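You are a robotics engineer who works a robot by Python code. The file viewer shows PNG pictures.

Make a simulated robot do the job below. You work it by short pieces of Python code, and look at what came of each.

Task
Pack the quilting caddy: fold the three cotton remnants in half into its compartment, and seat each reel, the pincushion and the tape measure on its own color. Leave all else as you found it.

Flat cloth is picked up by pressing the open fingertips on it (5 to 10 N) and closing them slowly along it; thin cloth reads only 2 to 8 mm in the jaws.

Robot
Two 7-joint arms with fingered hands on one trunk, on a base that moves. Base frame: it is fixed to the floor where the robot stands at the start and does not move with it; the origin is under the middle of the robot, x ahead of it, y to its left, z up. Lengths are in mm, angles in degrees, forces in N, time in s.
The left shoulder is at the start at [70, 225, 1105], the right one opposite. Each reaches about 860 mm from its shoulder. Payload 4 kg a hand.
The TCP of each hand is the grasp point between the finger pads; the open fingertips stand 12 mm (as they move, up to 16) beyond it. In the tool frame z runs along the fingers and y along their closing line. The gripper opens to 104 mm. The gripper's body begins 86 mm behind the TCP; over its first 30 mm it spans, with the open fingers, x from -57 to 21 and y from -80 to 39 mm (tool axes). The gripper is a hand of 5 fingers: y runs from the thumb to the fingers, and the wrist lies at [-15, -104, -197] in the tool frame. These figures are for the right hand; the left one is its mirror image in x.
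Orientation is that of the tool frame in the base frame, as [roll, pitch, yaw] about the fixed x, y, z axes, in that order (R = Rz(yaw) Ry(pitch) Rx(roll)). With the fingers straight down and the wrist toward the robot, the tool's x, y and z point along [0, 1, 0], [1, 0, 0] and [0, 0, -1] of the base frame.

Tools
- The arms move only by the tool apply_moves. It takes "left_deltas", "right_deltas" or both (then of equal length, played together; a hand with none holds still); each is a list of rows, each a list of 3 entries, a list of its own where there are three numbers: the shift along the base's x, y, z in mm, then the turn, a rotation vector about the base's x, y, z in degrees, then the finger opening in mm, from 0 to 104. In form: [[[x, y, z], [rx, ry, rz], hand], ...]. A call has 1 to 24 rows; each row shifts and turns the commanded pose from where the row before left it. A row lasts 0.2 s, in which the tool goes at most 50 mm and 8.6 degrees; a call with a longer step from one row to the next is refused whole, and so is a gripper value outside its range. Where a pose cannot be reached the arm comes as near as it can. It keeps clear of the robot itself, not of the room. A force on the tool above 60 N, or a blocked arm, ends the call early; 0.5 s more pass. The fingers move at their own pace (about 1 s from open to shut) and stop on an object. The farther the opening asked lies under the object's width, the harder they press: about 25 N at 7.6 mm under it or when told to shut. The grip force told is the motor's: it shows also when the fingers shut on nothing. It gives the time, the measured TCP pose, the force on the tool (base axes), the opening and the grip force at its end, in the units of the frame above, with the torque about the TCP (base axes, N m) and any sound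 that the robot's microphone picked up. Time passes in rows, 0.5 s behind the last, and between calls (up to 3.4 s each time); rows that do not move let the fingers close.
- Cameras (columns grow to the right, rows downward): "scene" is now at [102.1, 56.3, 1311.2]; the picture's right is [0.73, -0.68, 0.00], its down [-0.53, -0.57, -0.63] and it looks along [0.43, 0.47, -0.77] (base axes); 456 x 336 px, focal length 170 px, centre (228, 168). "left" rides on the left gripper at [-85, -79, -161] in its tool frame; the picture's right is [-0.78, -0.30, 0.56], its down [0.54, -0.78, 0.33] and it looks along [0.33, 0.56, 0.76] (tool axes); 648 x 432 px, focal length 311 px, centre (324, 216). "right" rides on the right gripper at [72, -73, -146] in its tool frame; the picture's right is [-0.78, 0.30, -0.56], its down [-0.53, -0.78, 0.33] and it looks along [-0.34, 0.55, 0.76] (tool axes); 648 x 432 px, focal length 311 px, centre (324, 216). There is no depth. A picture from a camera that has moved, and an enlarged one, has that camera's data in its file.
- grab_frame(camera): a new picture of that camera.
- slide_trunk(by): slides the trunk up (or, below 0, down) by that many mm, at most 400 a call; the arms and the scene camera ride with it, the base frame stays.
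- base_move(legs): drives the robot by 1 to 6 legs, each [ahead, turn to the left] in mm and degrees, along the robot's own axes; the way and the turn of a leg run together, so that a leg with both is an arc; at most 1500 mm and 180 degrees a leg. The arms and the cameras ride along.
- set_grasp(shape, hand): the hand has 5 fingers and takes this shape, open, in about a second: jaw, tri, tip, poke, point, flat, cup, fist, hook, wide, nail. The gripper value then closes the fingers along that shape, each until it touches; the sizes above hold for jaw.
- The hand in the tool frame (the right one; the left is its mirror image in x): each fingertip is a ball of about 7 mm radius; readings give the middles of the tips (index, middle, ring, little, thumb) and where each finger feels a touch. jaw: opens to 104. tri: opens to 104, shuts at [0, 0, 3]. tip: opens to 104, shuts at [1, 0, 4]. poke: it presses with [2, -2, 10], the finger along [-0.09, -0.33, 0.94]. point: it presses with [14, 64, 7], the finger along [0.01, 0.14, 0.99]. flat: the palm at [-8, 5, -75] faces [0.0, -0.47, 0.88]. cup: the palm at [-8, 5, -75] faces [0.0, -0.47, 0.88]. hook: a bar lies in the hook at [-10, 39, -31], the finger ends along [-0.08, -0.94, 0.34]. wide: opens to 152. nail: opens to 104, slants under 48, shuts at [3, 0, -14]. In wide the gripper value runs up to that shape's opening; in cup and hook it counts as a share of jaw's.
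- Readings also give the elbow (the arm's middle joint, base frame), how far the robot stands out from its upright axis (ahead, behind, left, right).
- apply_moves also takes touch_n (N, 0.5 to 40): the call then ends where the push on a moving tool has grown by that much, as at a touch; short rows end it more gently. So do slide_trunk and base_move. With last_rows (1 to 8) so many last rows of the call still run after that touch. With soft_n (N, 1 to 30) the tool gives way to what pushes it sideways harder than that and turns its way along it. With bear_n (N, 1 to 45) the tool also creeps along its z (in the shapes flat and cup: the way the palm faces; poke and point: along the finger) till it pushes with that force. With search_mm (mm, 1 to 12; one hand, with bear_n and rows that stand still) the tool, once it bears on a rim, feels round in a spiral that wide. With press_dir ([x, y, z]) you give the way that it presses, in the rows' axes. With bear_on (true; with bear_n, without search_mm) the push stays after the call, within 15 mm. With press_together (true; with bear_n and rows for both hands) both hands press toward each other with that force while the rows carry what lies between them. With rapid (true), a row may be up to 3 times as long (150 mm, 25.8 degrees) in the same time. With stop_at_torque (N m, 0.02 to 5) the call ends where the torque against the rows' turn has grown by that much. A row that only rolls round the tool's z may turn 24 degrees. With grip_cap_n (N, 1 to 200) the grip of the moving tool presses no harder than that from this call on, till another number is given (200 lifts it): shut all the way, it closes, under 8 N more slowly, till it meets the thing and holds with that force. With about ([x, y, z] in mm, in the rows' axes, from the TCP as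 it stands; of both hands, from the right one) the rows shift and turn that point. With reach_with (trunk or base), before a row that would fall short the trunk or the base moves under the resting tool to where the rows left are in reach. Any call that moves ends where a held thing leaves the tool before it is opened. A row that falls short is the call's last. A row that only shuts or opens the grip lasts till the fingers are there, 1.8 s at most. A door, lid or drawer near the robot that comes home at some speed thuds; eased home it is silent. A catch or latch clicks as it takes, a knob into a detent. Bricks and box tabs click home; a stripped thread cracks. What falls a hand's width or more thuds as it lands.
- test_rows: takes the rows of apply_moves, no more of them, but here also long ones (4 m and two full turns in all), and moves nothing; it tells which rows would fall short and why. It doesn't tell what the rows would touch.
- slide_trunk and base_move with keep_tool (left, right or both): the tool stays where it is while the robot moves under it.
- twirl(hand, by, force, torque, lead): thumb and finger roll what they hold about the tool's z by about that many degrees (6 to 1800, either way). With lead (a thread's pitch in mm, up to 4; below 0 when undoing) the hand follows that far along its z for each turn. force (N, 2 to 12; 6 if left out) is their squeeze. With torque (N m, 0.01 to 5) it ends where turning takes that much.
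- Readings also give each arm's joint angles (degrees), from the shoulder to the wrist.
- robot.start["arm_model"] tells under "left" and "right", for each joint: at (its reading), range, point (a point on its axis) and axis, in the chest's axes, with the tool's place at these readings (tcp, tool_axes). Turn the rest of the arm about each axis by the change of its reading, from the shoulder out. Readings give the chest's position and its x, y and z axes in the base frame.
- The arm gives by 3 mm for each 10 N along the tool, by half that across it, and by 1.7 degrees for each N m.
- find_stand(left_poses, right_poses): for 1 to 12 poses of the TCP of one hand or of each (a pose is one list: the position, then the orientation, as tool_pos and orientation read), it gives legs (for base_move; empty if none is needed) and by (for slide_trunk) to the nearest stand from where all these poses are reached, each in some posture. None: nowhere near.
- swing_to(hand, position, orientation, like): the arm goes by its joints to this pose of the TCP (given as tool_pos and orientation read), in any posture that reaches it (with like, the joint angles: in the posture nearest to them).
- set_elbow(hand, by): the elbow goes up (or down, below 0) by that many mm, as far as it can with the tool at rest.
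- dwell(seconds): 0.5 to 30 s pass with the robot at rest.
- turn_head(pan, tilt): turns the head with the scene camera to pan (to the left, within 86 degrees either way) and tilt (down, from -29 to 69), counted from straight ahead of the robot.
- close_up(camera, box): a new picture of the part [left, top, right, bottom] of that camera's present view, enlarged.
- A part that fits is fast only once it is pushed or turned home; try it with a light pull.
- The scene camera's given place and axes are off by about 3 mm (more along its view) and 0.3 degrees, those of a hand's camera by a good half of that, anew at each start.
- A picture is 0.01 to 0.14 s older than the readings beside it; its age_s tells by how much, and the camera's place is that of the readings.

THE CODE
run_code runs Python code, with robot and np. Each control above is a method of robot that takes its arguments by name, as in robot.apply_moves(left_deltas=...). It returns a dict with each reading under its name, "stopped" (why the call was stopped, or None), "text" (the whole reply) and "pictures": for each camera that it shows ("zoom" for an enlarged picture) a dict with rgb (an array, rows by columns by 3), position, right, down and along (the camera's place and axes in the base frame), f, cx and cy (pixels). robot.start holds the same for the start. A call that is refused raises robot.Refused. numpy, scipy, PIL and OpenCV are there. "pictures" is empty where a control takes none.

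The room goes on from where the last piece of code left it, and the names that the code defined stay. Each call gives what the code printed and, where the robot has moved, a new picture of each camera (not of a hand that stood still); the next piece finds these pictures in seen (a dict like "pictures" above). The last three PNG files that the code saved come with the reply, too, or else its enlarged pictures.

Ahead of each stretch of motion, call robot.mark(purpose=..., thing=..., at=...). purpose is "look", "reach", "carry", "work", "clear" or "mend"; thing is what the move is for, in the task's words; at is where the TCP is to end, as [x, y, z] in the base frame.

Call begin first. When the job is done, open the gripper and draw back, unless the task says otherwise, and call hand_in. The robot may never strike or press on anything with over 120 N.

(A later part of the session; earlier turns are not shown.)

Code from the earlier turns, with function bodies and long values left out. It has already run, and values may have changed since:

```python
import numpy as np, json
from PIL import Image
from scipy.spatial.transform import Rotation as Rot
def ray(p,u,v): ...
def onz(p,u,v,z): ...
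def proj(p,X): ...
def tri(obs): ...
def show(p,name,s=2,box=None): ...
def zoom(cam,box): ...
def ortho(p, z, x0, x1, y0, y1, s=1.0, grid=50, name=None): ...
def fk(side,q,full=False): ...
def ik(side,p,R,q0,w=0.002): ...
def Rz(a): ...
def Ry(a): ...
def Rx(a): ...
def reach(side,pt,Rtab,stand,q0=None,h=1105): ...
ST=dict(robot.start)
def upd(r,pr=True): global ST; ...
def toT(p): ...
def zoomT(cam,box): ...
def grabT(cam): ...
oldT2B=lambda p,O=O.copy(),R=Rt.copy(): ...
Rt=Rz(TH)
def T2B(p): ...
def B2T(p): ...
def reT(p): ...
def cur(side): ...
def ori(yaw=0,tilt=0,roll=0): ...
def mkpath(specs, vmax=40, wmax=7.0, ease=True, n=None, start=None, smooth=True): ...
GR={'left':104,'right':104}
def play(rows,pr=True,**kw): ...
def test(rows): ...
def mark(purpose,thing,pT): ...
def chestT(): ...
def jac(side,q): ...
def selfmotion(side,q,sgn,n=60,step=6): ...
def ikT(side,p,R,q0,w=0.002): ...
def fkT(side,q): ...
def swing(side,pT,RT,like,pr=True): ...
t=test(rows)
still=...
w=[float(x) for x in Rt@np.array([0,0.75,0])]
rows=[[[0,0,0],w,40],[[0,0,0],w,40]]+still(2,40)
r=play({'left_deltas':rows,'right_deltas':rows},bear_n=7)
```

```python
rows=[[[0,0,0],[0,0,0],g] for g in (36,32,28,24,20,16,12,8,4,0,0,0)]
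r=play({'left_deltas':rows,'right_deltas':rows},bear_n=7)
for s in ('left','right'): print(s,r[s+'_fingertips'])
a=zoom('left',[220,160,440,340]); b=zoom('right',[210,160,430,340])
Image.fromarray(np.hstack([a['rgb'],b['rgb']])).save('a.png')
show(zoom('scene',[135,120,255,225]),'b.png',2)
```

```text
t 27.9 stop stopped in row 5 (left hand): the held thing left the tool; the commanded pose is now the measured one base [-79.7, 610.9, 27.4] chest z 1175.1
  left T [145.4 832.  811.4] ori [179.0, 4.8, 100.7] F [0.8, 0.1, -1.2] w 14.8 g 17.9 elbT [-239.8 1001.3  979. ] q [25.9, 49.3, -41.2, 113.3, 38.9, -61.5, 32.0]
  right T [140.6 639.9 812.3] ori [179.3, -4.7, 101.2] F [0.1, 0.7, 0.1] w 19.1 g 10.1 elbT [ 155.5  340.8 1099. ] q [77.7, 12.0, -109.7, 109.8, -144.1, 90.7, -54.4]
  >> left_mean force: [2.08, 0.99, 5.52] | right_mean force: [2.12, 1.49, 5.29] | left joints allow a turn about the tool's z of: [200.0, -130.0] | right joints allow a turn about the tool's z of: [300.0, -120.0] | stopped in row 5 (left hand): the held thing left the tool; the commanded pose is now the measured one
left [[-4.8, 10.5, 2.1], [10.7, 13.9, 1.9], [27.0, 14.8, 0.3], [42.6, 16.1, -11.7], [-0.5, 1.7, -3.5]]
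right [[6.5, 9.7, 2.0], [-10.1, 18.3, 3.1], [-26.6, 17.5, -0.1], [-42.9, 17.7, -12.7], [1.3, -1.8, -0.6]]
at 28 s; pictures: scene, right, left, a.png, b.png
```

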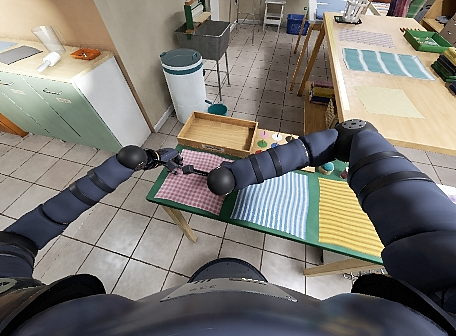

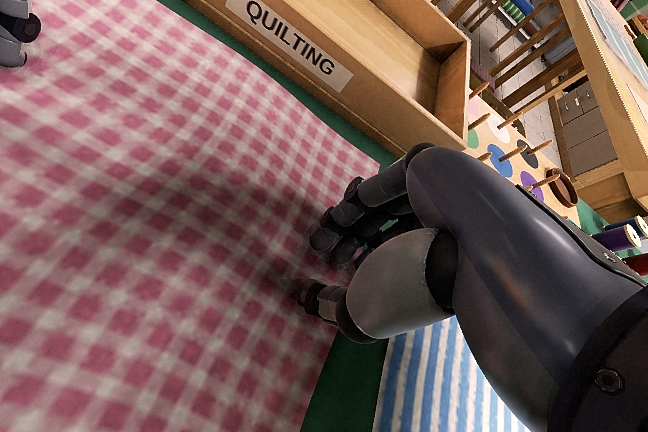

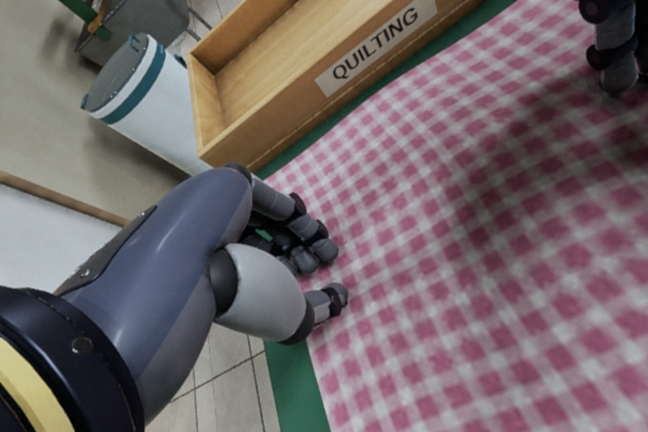

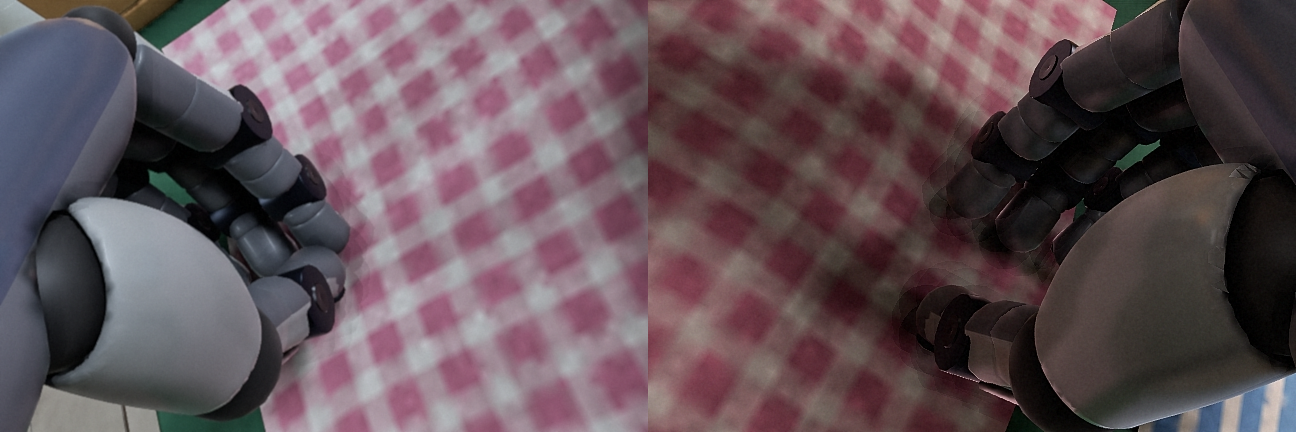

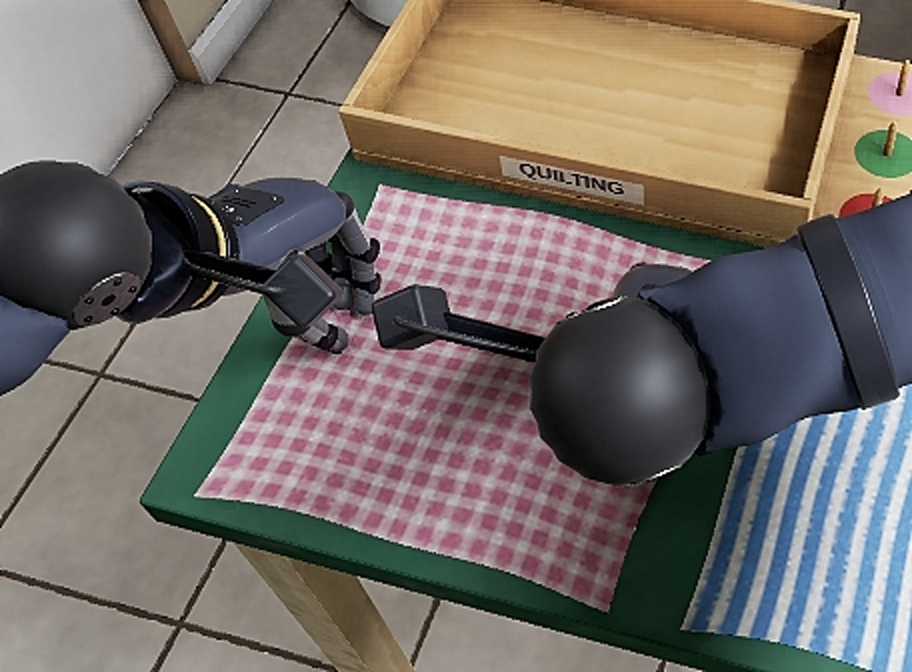

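```python
a=zoom('left',[220,160,440,340]); b=zoom('right',[210,160,430,340])
Image.fromarray(np.hstack([a['rgb'],b['rgb']])).save('a.png')
L=grabT('left'); Rr=grabT('right')
a=ortho(L,802,-20,320,580,900,1.8,50); b=ortho(Rr,802,-20,320,580,900,1.8,50)
Image.fromarray(np.hstack([a,b])).save('b.png')
ortho(zoomT('scene',[135,120,255,225]),802,-20,320,580,900,2,50,'c.png')
r=robot.grab_frame(camera='left'); print(r['text'])
```

```text
taken
at 28 s; pictures: a.png, b.png, c.png
```

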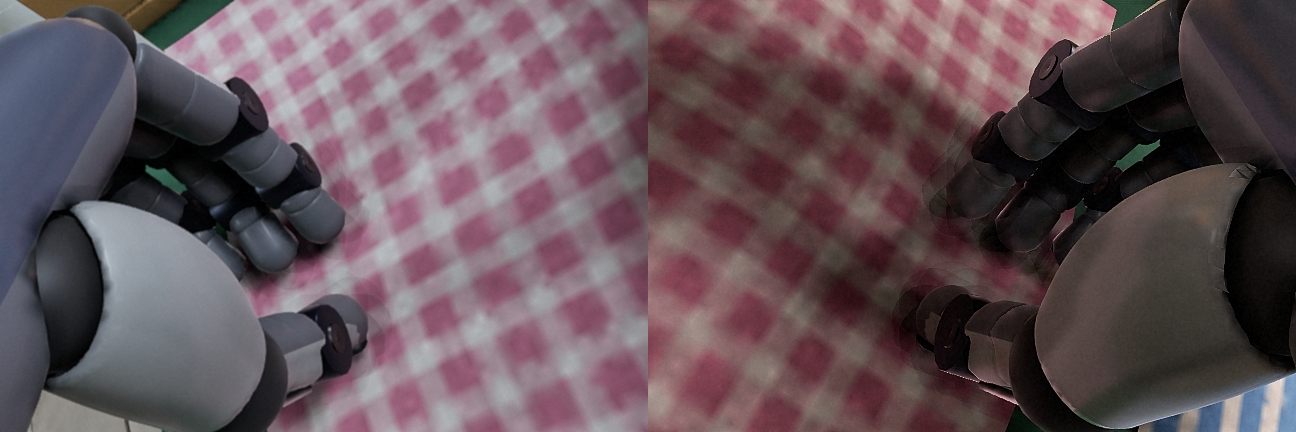

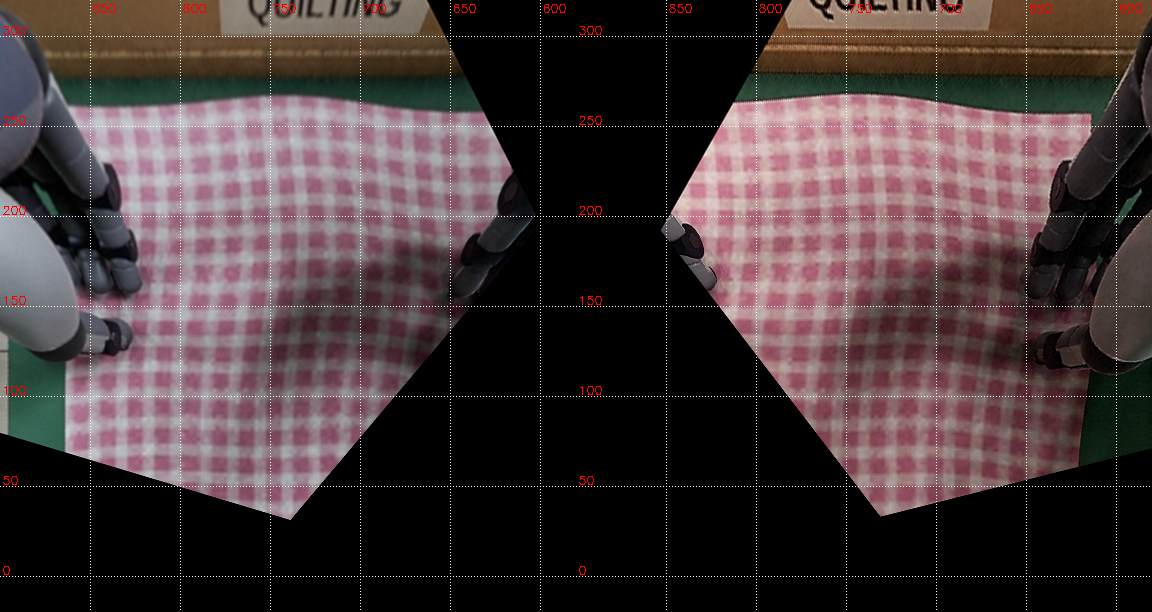

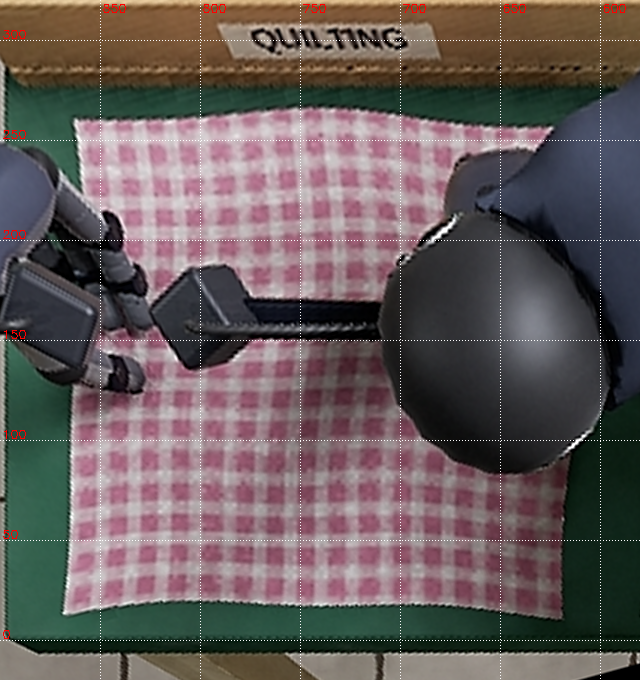

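```python
GR['left']=GR['right']=20
mark('mend','pink cotton remnant',(141,833,813))
r=play(mkpath({'left':[((141,833,820),ori(-1,0.3,-5),24),((140,833,820),None,70),((140,833,815),None,70)],'right':[((137,639,820),ori(-1,0.3,5),24),((136,639,820),None,70),((136,639,815),None,70)]},n=5,ease=False))
r=play({'left_deltas':still(4,70),'right_deltas':still(4,70)},bear_n=8)
for s in ('left','right'): print(s,np.array(r[s+'_moment'])@Rt*1000,r[s+'_fingertips'])
mark('work','pink cotton remnant',(140,833,813))
rows=[[[0,0,0],[0,0,0],g] for g in (63,56,49,42,35,28,21,14,7,0,0,0)]
r=play({'left_deltas':rows,'right_deltas':rows},bear_n=8)
for s in ('left','right'): print(s,r[s+'_fingertips'])
def looks():
    a=zoom('left',[200,140,480,380]); b=zoom('right',[170,140,450,380])
    Image.fromarray(np.hstack([a['rgb'],b['rgb']])).save('a.png')
looks()
show(zoom('scene',[135,120,255,225]),'b.png',2)
```

```text
t 29.8 stop None base [-79.7, 610.9, 27.4] chest z 1175.3
  left T [139.3 833.5 814.8] ori [179.6, 4.9, 101.3] F [0.7, 0.8, -1.6] w 69.8 g 0.1 elbT [-243.3 1004.1  982. ] q [25.6, 50.2, -40.7, 114.4, 39.4, -62.4, 32.9]
  right T [136.  639.2 815. ] ori [179.6, -5.3, 101.1] F [0.3, 0.4, -1.3] w 72.0 g 0.1 elbT [ 155.1  338.9 1100. ] q [77.8, 12.3, -109.5, 110.9, -144.0, 90.9, -53.8]
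  >> left joints allow a turn about the tool's z of: [200.0, -70.0] | right joints allow a turn about the tool's z of: [300.0, -120.0]
t 31.3 stop None base [-79.7, 610.9, 27.4] chest z 1175.4
  left T [140.7 833.2 812.5] ori [179.2, 4.6, 101.5] F [-1.9, 2.9, 8.7] w 69.8 g 0.1 elbT [-242.8 1001.9  980. ] q [25.3, 49.7, -40.8, 113.9, 38.4, -62.0, 33.0]
  right T [136.  639.4 813.2] ori [179.2, -5.2, 101.1] F [1.6, -0.8, 7.0] w 65.5 g 1.6 elbT [ 155.5  340.8 1098. ] q [77.5, 12.0, -109.8, 110.3, -144.4, 91.0, -53.6]
  >> left_mean force: [-0.61, 3.04, 6.86] | right_mean force: [0.75, -0.47, 6.66] | left joints allow a turn about the tool's z of: [200.0, -70.0] | right joints allow a turn about the tool's z of: [300.0, -120.0]
left [  20.6 -188.6  150. ] [[-6.2, 42.1, 3.6], [10.6, 41.4, 2.8], [27.3, 41.8, 0.6], [42.2, 44.4, -12.8], [-0.2, -44.2, 3.8]]
right [-108.8 -314.1   40. ] [[5.6, 38.7, 3.4], [-11.6, 41.7, 3.6], [-27.4, 35.5, -0.7], [-42.5, 35.9, -12.4], [0.1, -39.1, 2.6]]
t 36.4 stop None base [-79.7, 610.9, 27.4] chest z 1175.4
  left T [141.3 830.7 811.6] ori [179.1, 5.2, 101.2] F [2.8, -0.3, 8.3] w 11.9 g 24.8 elbT [-242.8 1001.9  980. ] q [25.2, 49.6, -40.8, 113.7, 38.9, -61.4, 32.7]
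  right T [138.3 639.9 811.5] ori [179.1, -5.3, 101.2] F [3.9, 2.0, 9.3] w 11.5 g 24.8 elbT [ 154.6  341.  1098. ] q [77.4, 12.0, -109.9, 109.9, -144.7, 90.5, -53.8]
  >> left_mean force: [3.53, 1.15, 7.52] | left_touch: [[-3.6, 16.4, 12.0], -, -, -, -] | right_mean force: [3.26, 1.35, 7.56] | left joints allow a turn about the tool's z of: [200.0, -70.0] | right joints allow a turn about the tool's z of: [300.0, -120.0]
left [[-8.5, 14.9, 3.8], [10.0, 14.2, 1.6], [27.7, 11.4, 0.3], [43.1, 14.0, -12.2], [-2.5, 1.6, -2.2]]
right [[6.3, 12.9, 3.5], [-11.1, 13.1, 1.7], [-27.2, 14.2, -1.1], [-43.0, 10.1, -11.0], [1.3, 2.4, -1.9]]
at 37 s; pictures: scene, right, left, a.png, b.png
```

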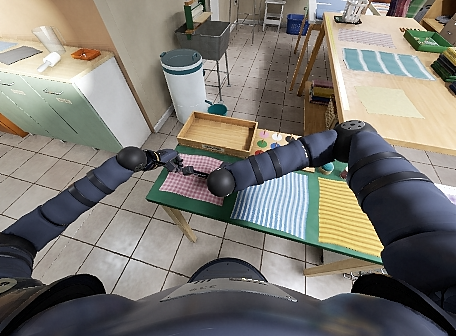

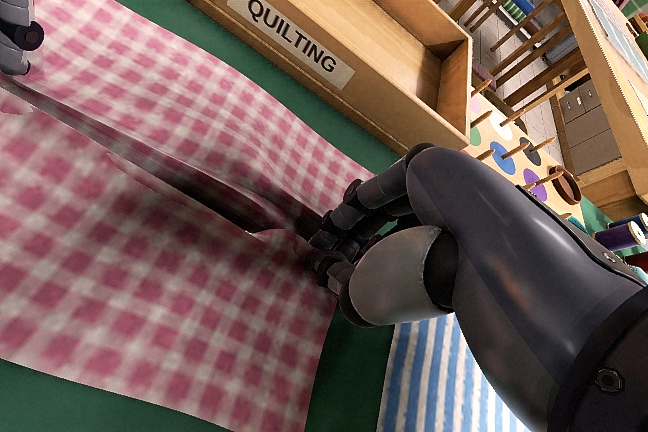

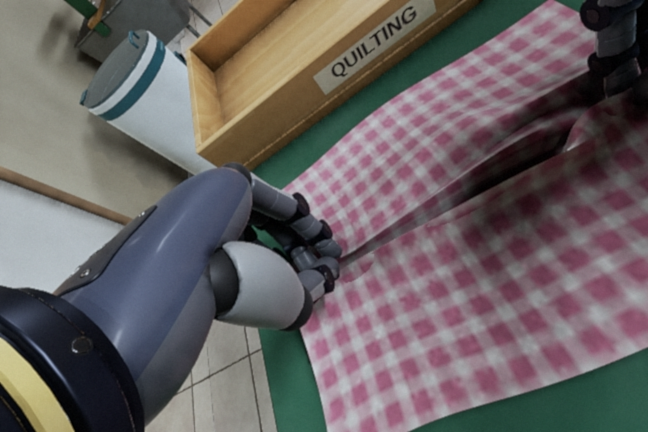

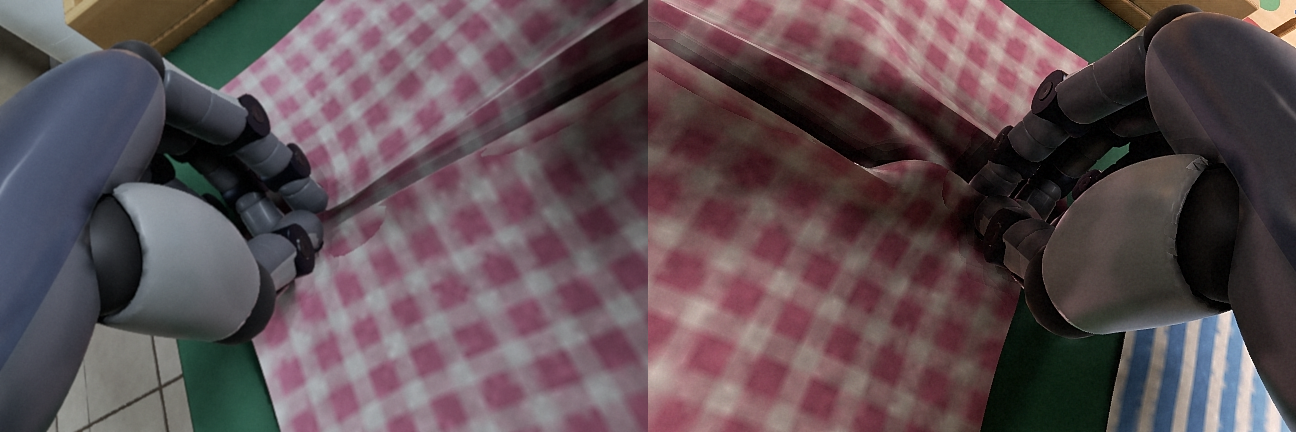

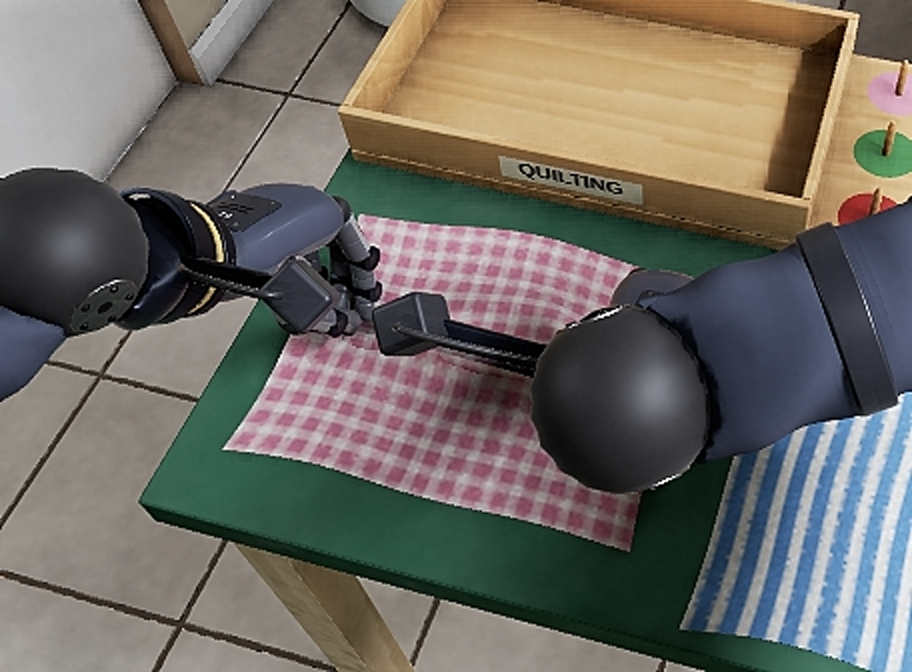

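```python
L=grabT('left'); Rr=grabT('right')
a=ortho(L,802,-20,320,580,900,1.8,50); b=ortho(Rr,802,-20,320,580,900,1.8,50)
Image.fromarray(np.hstack([a,b])).save('b.png')
ortho(zoomT('scene',[135,120,255,225]),802,-20,320,580,900,2,50,'c.png')
a=zoom('left',[300,50,648,300]); b=zoom('right',[0,50,348,300])
Image.fromarray(np.clip(255*(np.hstack([a['rgb'],b['rgb']])/255.)**.6,0,255).astype(np.uint8)).save('a.png')
```

```text
at 37 s; pictures: b.png, c.png, a.png
```

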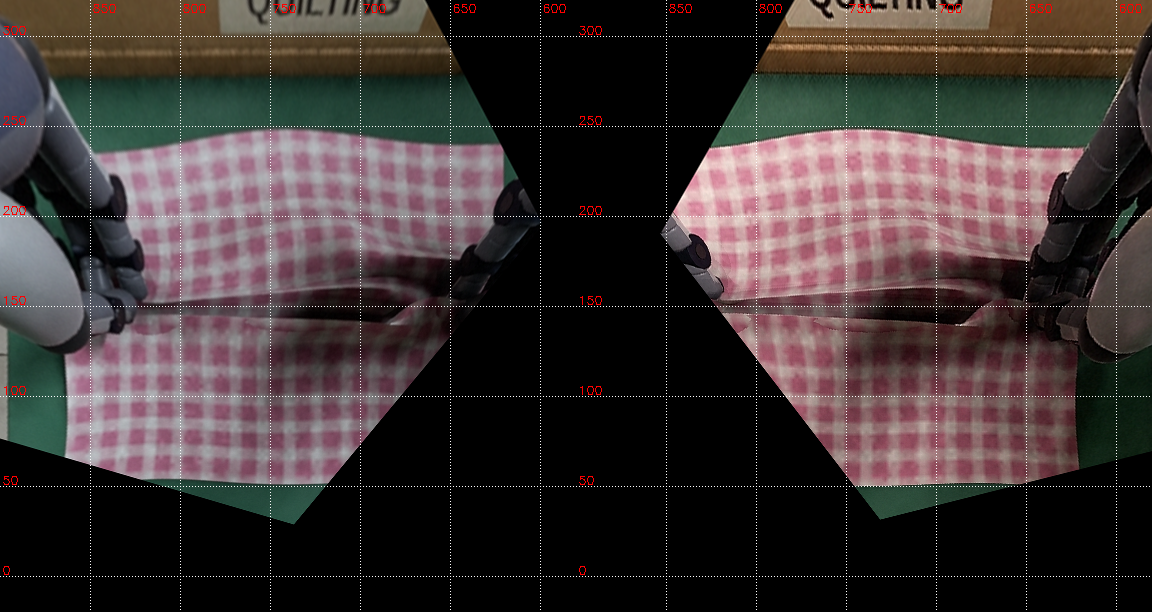

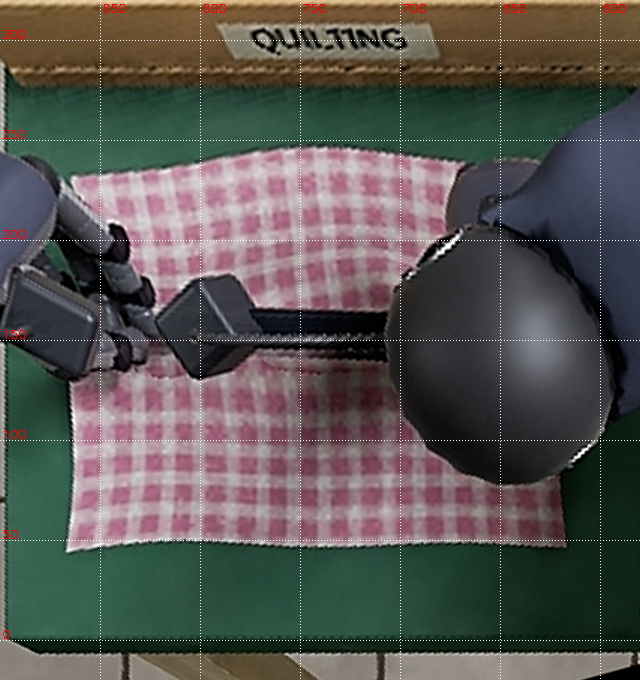

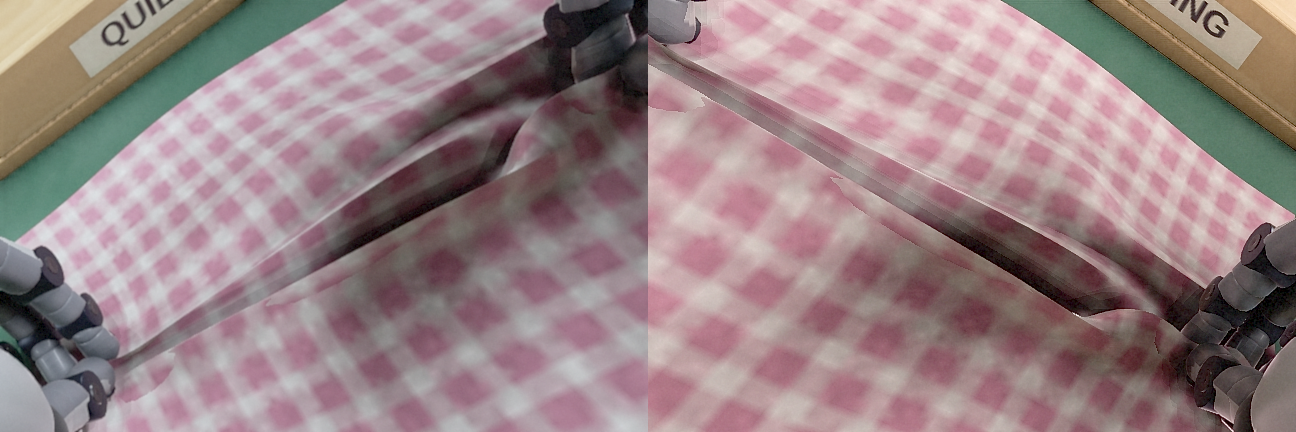

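```python
mark('carry','pink cotton remnant',(142,831,900))
pl,_=cur('left'); pr_,_=cur('right')
r=play(mkpath({'left':[(pl+[0,1,85],None,0)],'right':[(pr_+[0,-1,85],None,0)]},vmax=15))
for s in ('left','right'): print(s,r[s+'_fingertips'])
show(zoom('scene',[135,110,255,215]),'b.png',2)
```

```text
t 38.6 stop None base [-79.7, 610.9, 27.4] chest z 1175.3
  left T [140.  833.  890.8] ori [179.8, 5.0, 101.3] F [-0.2, -1.2, -2.6] w 4.0 g 24.9 elbT [-225.5 1015.6 1005. ] q [33.0, 51.7, -37.2, 119.9, 47.2, -72.9, 33.9]
  right T [135.9 639.8 891.3] ori [179.8, -5.2, 101.2] F [-0.3, 0.7, -3.4] w 5.4 g 25.2 elbT [ 163.3  334.  1143. ] q [85.1, 13.5, -102.5, 116.3, -134.5, 96.1, -56.4]
  >> left joints allow a turn about the tool's z of: [200.0, -130.0] | right joints allow a turn about the tool's z of: [260.0, -90.0]
left [[-5.9, 9.9, 3.6], [11.2, 9.6, 1.9], [27.9, 6.1, 0.2], [43.1, 8.9, -12.2], [0.6, 7.1, -3.1]]
right [[5.7, 12.7, 4.5], [-12.4, 9.1, 3.5], [-27.2, 9.3, -1.9], [-43.4, 7.3, -12.1], [1.2, 3.1, -1.4]]
at 39 s; pictures: scene, right, left, b.png
```

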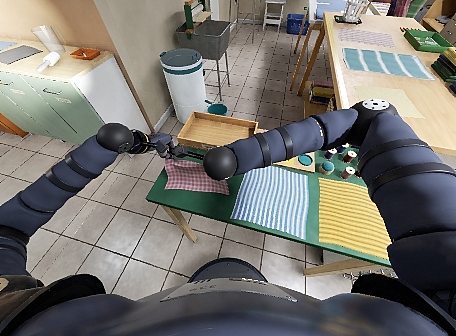

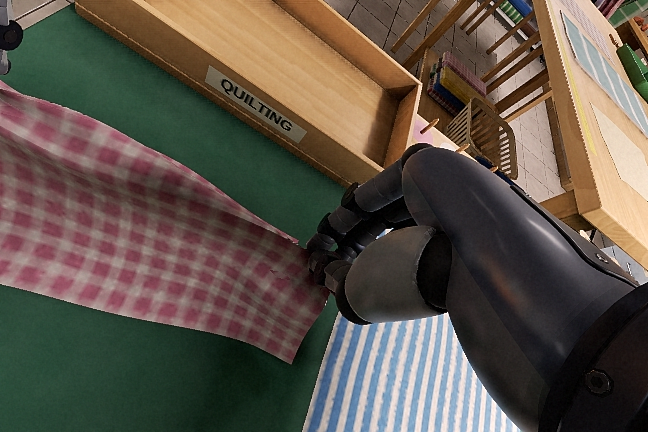

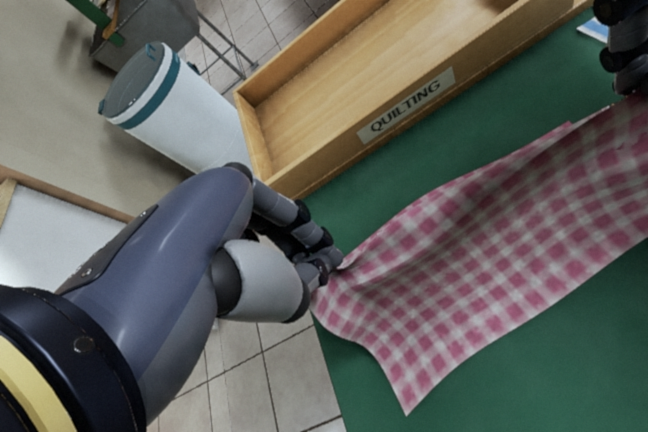

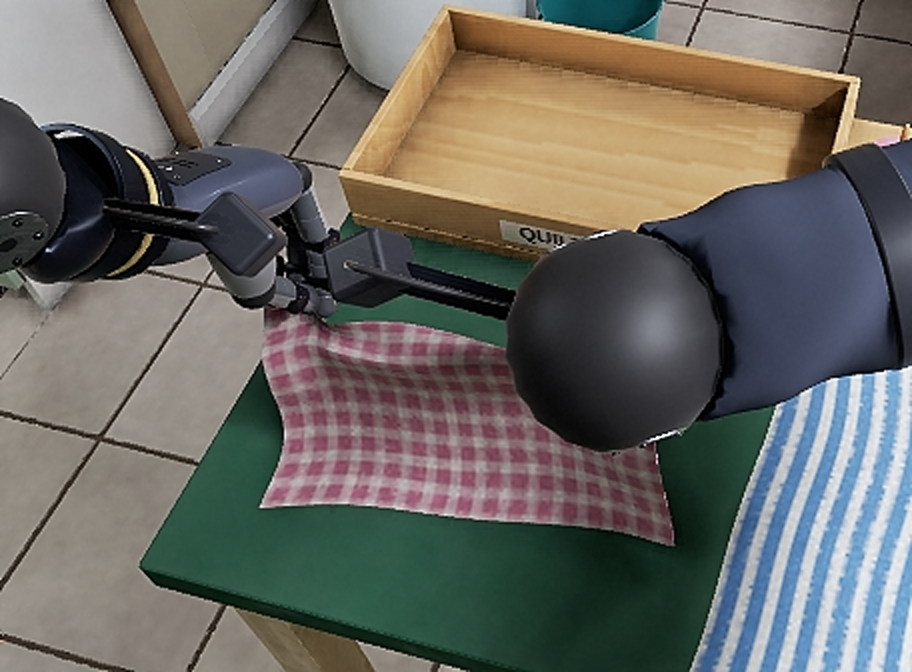

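```python
L=grabT('left'); Rr=grabT('right'); Sc=zoomT('scene',[135,110,255,215])
print(tri([(L,407,415),(Sc,130,253.5)]), tri([(Rr,292,364),(Sc,337.5,272.5)]))
print(onz(L,570,122,802))
mark('carry','pink cotton remnant',(420,826,965))
r=play(mkpath({'left':[((150,833,960),ori(-1,3,-5),0),((260,829,985),ori(0,9,-5),0),((420,826,970),ori(0,15,-5),0)],'right':[((147,639,960),ori(-1,3,5),0),((260,635,985),ori(0,9,5),0),((420,632,970),ori(0,15,5),0)]},vmax=28))
show(zoom('scene',[160,85,280,175]),'b.png',2)
```

```text
(array([ 56.7, 850.1, 796.2]), array([1., 1.])) (array([ 93.9, 603.9, 806. ]), array([0.6, 0.6]))
[192.5 634.2 802. ]
t 42.4 stop None base [-79.7, 610.9, 27.4] chest z 1175.3
  left T [420.1 825.8 969.8] ori [165.2, 4.7, 101.0] F [-1.2, -0.6, -1.9] w 4.0 g 24.7 elbT [ -26.   901.9 1047. ] q [63.6, 17.9, -42.0, 62.8, 41.8, -56.8, 13.1]
  right T [419.9 630.8 969.1] ori [164.9, -4.4, 103.5] F [-0.5, 0.7, -0.6] w 2.9 g 24.4 elbT [ 166.4  310.8 1184. ] q [92.3, 17.7, -101.7, 77.2, -138.6, 67.6, -88.7]
  >> left joints allow a turn about the tool's z of: [50.0, -90.0] | right joints allow a turn about the tool's z of: [70.0, -50.0]
at 43 s; pictures: scene, right, left, b.png
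```

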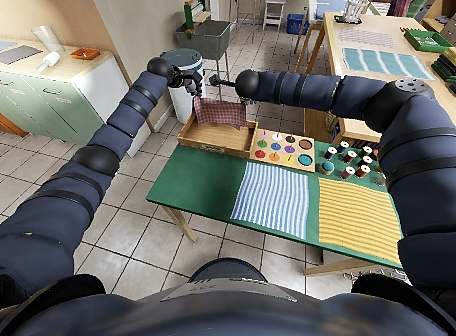

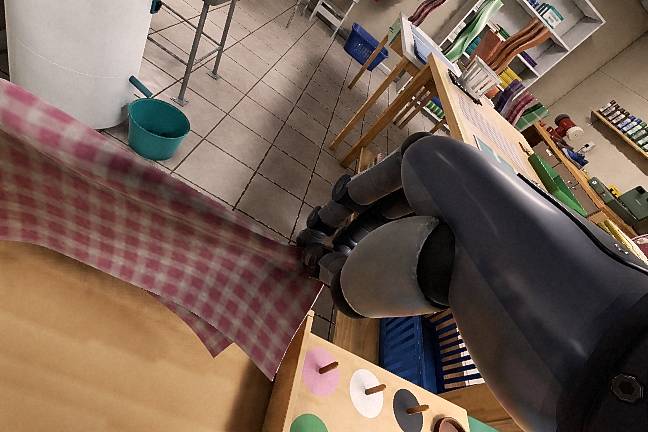

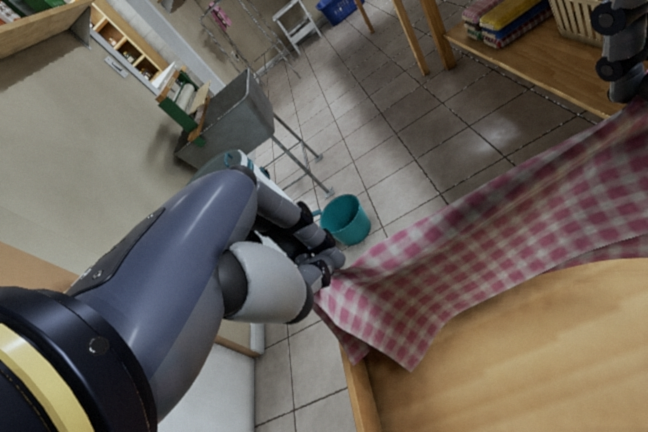

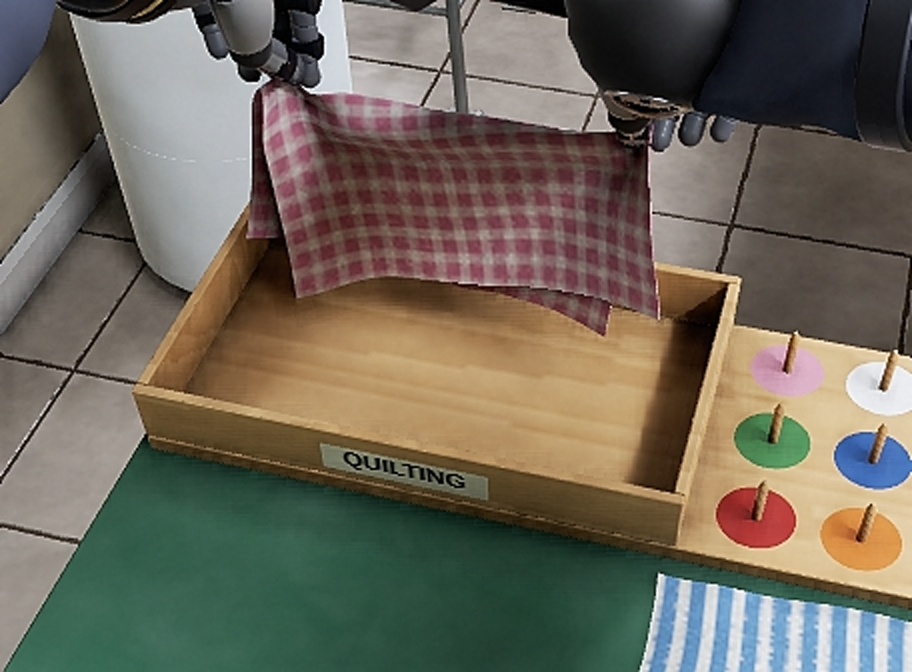

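```python
L=grabT('left'); Rr=grabT('right'); Sc=zoomT('scene',[160,85,280,175])
print('NL',tri([(L,411,372),(Sc,297/2,297/2)]));print('FL',tri([(L,354,365),(Sc,247/2,237/2)]))
print('NR',tri([(Rr,272,381),(Sc,660/2,319/2)]));print('FR',tri([(Rr,213,357),(Sc,607/2,336/2)]))
# stereo of the lower edge and the fold, between the two hand cameras
a=zoom('left',[290,60,648,400]); b=zoom('right',[0,60,358,400])
Image.fromarray(np.clip(255*(np.hstack([a['rgb'],b['rgb']])/255.)**.7,0,255).astype(np.uint8)).save('a.png')
for s in ('left','right'):
    p,R=cur(s); print(s,[p+R@np.array(t) for t in ST[s+'_fingertips']])
```

```text
NL (array([398. , 836. , 830.8]), array([0.8, 0.8]))
FL (array([410.3, 871.5, 860.9]), array([1., 1.]))
NR (array([386.7, 603.2, 877.5]), array([0.2, 0.2]))
FR (array([400.8, 638.2, 842.1]), array([2.6, 2.6]))
left [array([430.5, 819.6, 969.3]), array([430.1, 836.8, 969.5]), array([426.6, 853.6, 968.9]), array([426.5, 869.8, 980.3]), array([426.2, 826.6, 974.5])]
right [array([432.3, 636.6, 967.9]), array([426.8, 619. , 968.1]), array([429. , 603.6, 971.3]), array([423.8, 587. , 978.5]), array([422.5, 631.9, 971.3])]
at 49 s; pictures: a.png
```

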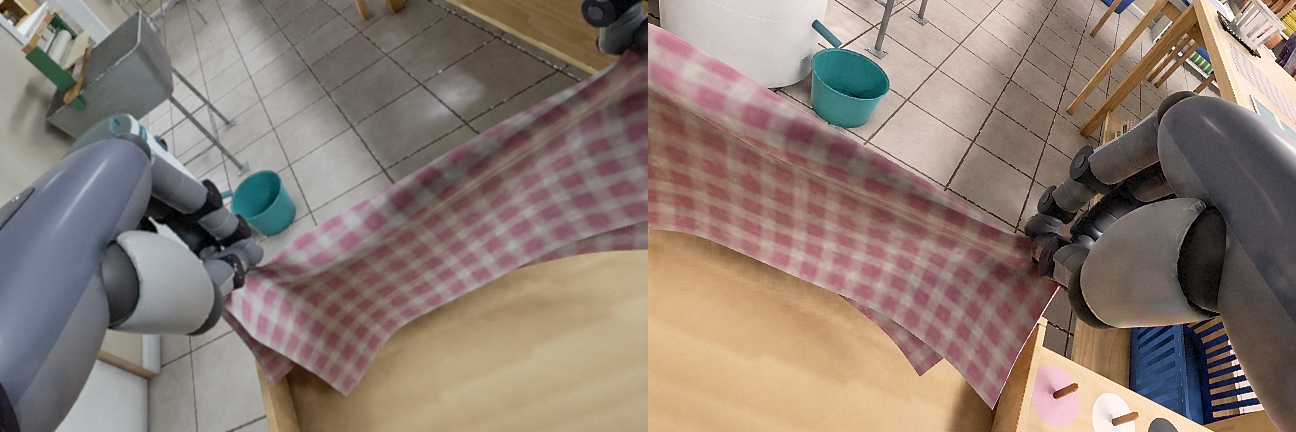

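```python
def gam(p,g=.7): return np.clip(255*((p['rgb'] if isinstance(p,dict) else p)/255.)**g,0,255).astype(np.uint8)
show(gam(zoom('scene',[186,88,256,135])),'a.png',2.5)
show(gam(zoom('left',[290,230,490,380])),'b.png',1.8)
show(gam(zoom('right',[150,210,360,390]),.55),'c.png',1.8)
```

```text
at 54 s; pictures: a.png, b.png, c.png
```

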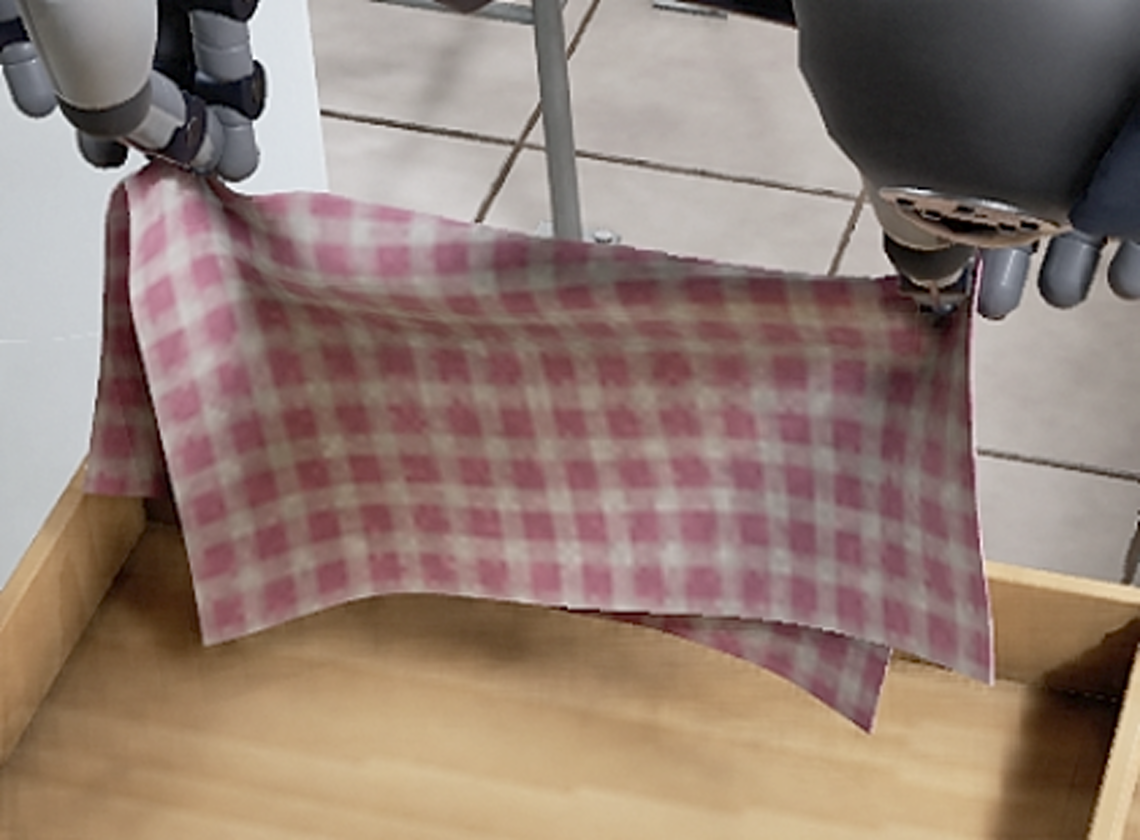

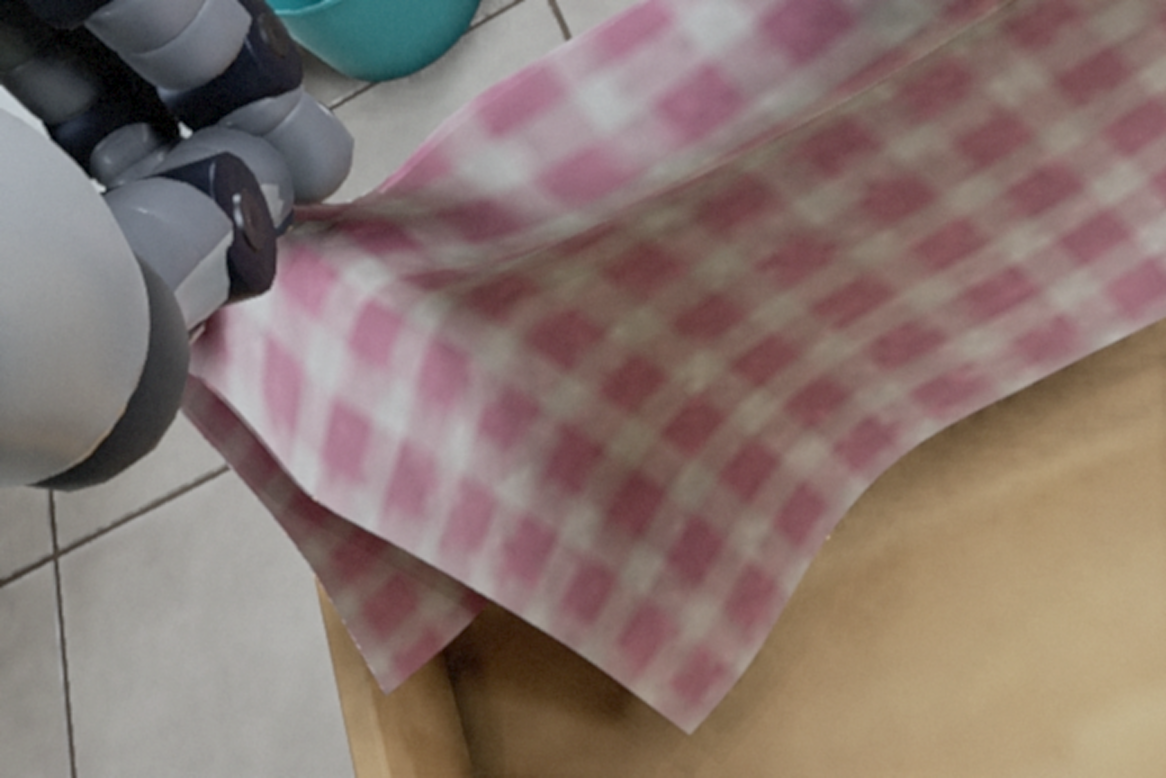

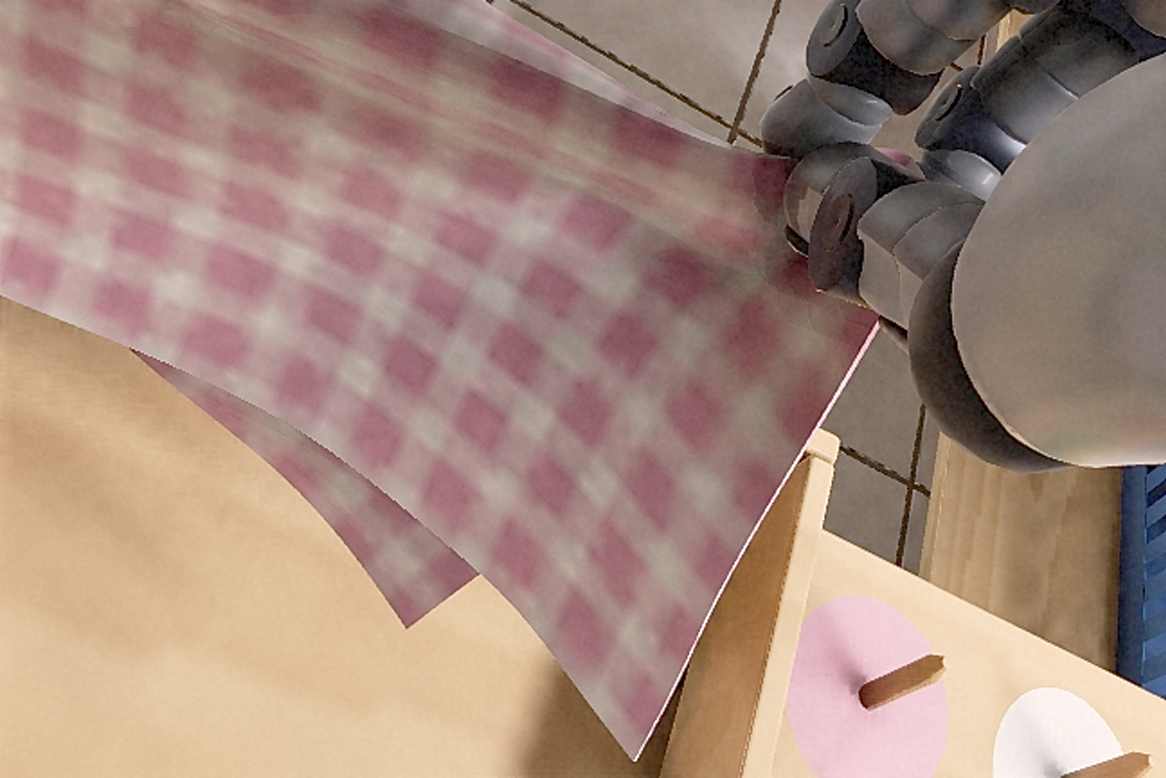

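```python
mark('mend','pink cotton remnant',(222,833,822))
rows=mkpath({'left':[((370,827,1003),ori(0,12,-5),0),((200,831,1000),ori(0,8,-5),0),((122,833,975),ori(-3,6,-5),0),((125,833,940),None,0),((178,833,878),ori(-5,8,-5),0),((222,833,822),ori(-5,10,-5),0)],
             'right':[((370,633,1000),ori(0,12,5),0),((195,638,990),ori(0,8,5),0),((108,641,960),ori(-3,6,5),0),((110,641,928),None,0),((155,641,872),ori(-5,8,5),0),((194,641,822),ori(-5,10,5),0)]},vmax=30)
t=test(rows); print(t)
if t.startswith('every'):
    r=play(rows)
    show(zoom('scene',[135,120,255,225]),'b.png',2)
```

```text
every row is in reach
left fingertips at the last pose, as now bent (base frame): [[365.0, 1036.0, 820.0], [362.0, 1053.0, 820.0], [356.0, 1070.0, 820.0], [355.0, 1086.0, 831.0], [360.0, 1042.0, 826.0]]
right fingertips at the last pose, as now bent (base frame): [[378.0, 859.0, 821.0], [374.0, 838.0, 821.0], [379.0, 822.0, 824.0], [377.0, 805.0, 832.0], [369.0, 851.0, 825.0]]
t 59.3 stop None base [-79.7, 610.9, 27.4] chest z 1174.9
  left T [221.8 833.1 821.1] ori [169.9, 5.1, 96.0] F [-0.4, 0.3, 0.3] w 4.0 g 25.0 elbT [-203.5  980.1  964. ] q [30.4, 42.1, -40.1, 101.4, 40.5, -51.7, 21.0]
  right T [193.9 641.2 822.6] ori [170.2, -5.2, 98.2] F [-1.6, 0.9, -1.2] w 2.2 g 25.1 elbT [ 159.2  362.5 1137. ] q [84.9, 8.3, -117.7, 104.6, -144.7, 89.0, -47.4]
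  >> left joints allow a turn about the tool's z of: [180.0, -120.0] | right joints allow a turn about the tool's z of: [290.0, -110.0]
at 59 s; pictures: scene, right, left, b.png
```

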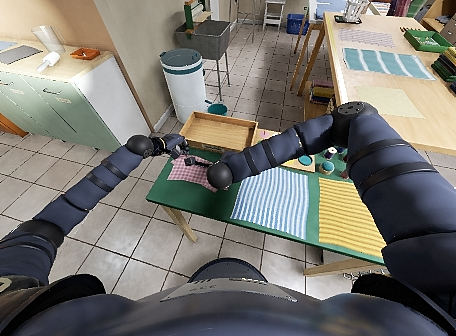

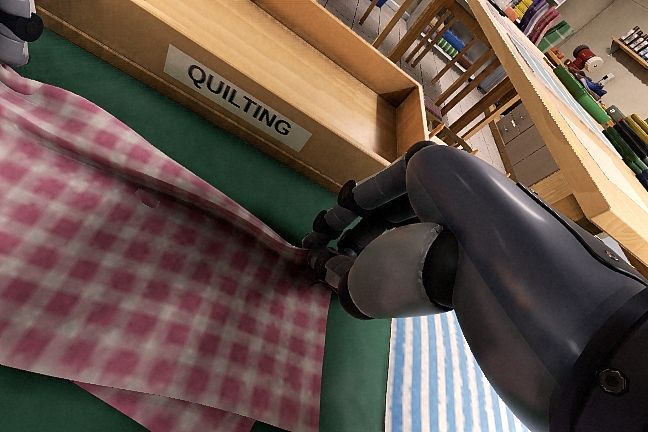

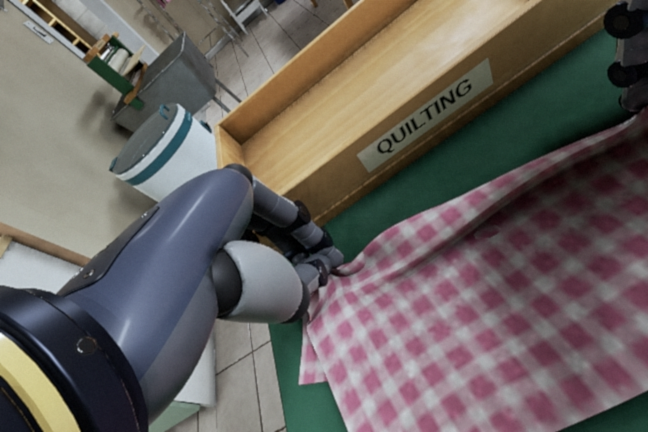

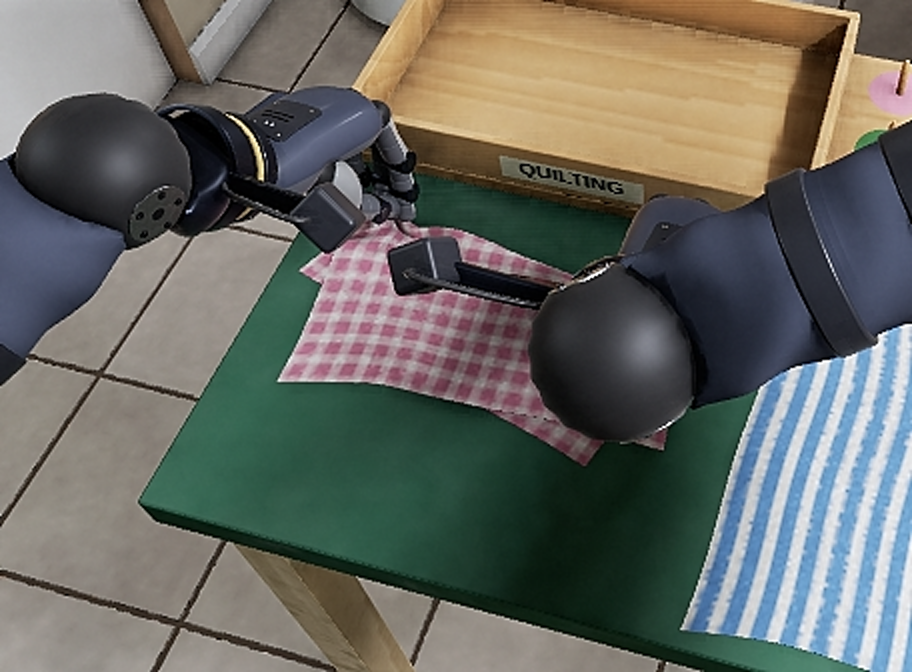

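```python
mark('mend','pink cotton remnant',(122,838,865))
r=play({'left_deltas':still(2,30),'right_deltas':still(2,30)},pr=False)
r=play(mkpath({'left':[((215,833,850),None,36),((170,836,872),ori(-2,4,-5),50),((122,838,865),ori(0,0.3,-5),60)],
             'right':[((188,641,850),None,36),((155,634,872),ori(-2,4,5),50),((122,626,865),ori(0,0.3,5),60)]},vmax=30))
def maps(z=802,x0=-20,x1=320,y0=580,y1=900,box=[135,120,255,225],s=1.8):
    global L,Rr,Sc
    L=grabT('left'); Rr=grabT('right'); Sc=zoomT('scene',box)
    a=ortho(L,z,x0,x1,y0,y1,s,50); b=ortho(Rr,z,x0,x1,y0,y1,s,50)
    Image.fromarray(gam(np.hstack([a,b]),.8)).save('b.png')
    ortho(Sc,z,x0,x1,y0,y1,2,50,'c.png')
maps()
```

```text
>> left_mean force: [-0.39, 0.68, -1.08] | right_mean force: [-1.31, 0.79, -1.53] | left joints allow a turn about the tool's z of: [180.0, -120.0] | right joints allow a turn about the tool's z of: [290.0, -110.0]
t 62.3 stop None base [-79.7, 610.9, 27.4] chest z 1174.9
  left T [122.5 837.5 865.3] ori [179.5, 5.0, 102.2] F [0.3, -1.2, -1.7] w 61.6 g 0.2 elbT [-251. 1016.  998.] q [26.2, 53.5, -35.3, 121.7, 43.7, -69.2, 34.7]
  right T [122.7 625.7 864.9] ori [179.3, -5.3, 102.0] F [-0.5, 2.3, -0.7] w 58.7 g 0.1 elbT [ 163.6  340.1 1161. ] q [88.9, 12.4, -111.8, 119.1, -135.2, 91.2, -48.6]
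  >> left joints allow a turn about the tool's z of: [210.0, -60.0] | right joints allow a turn about the tool's z of: [300.0, -120.0]
at 62 s; pictures: scene, right, left, b.png, c.png
```

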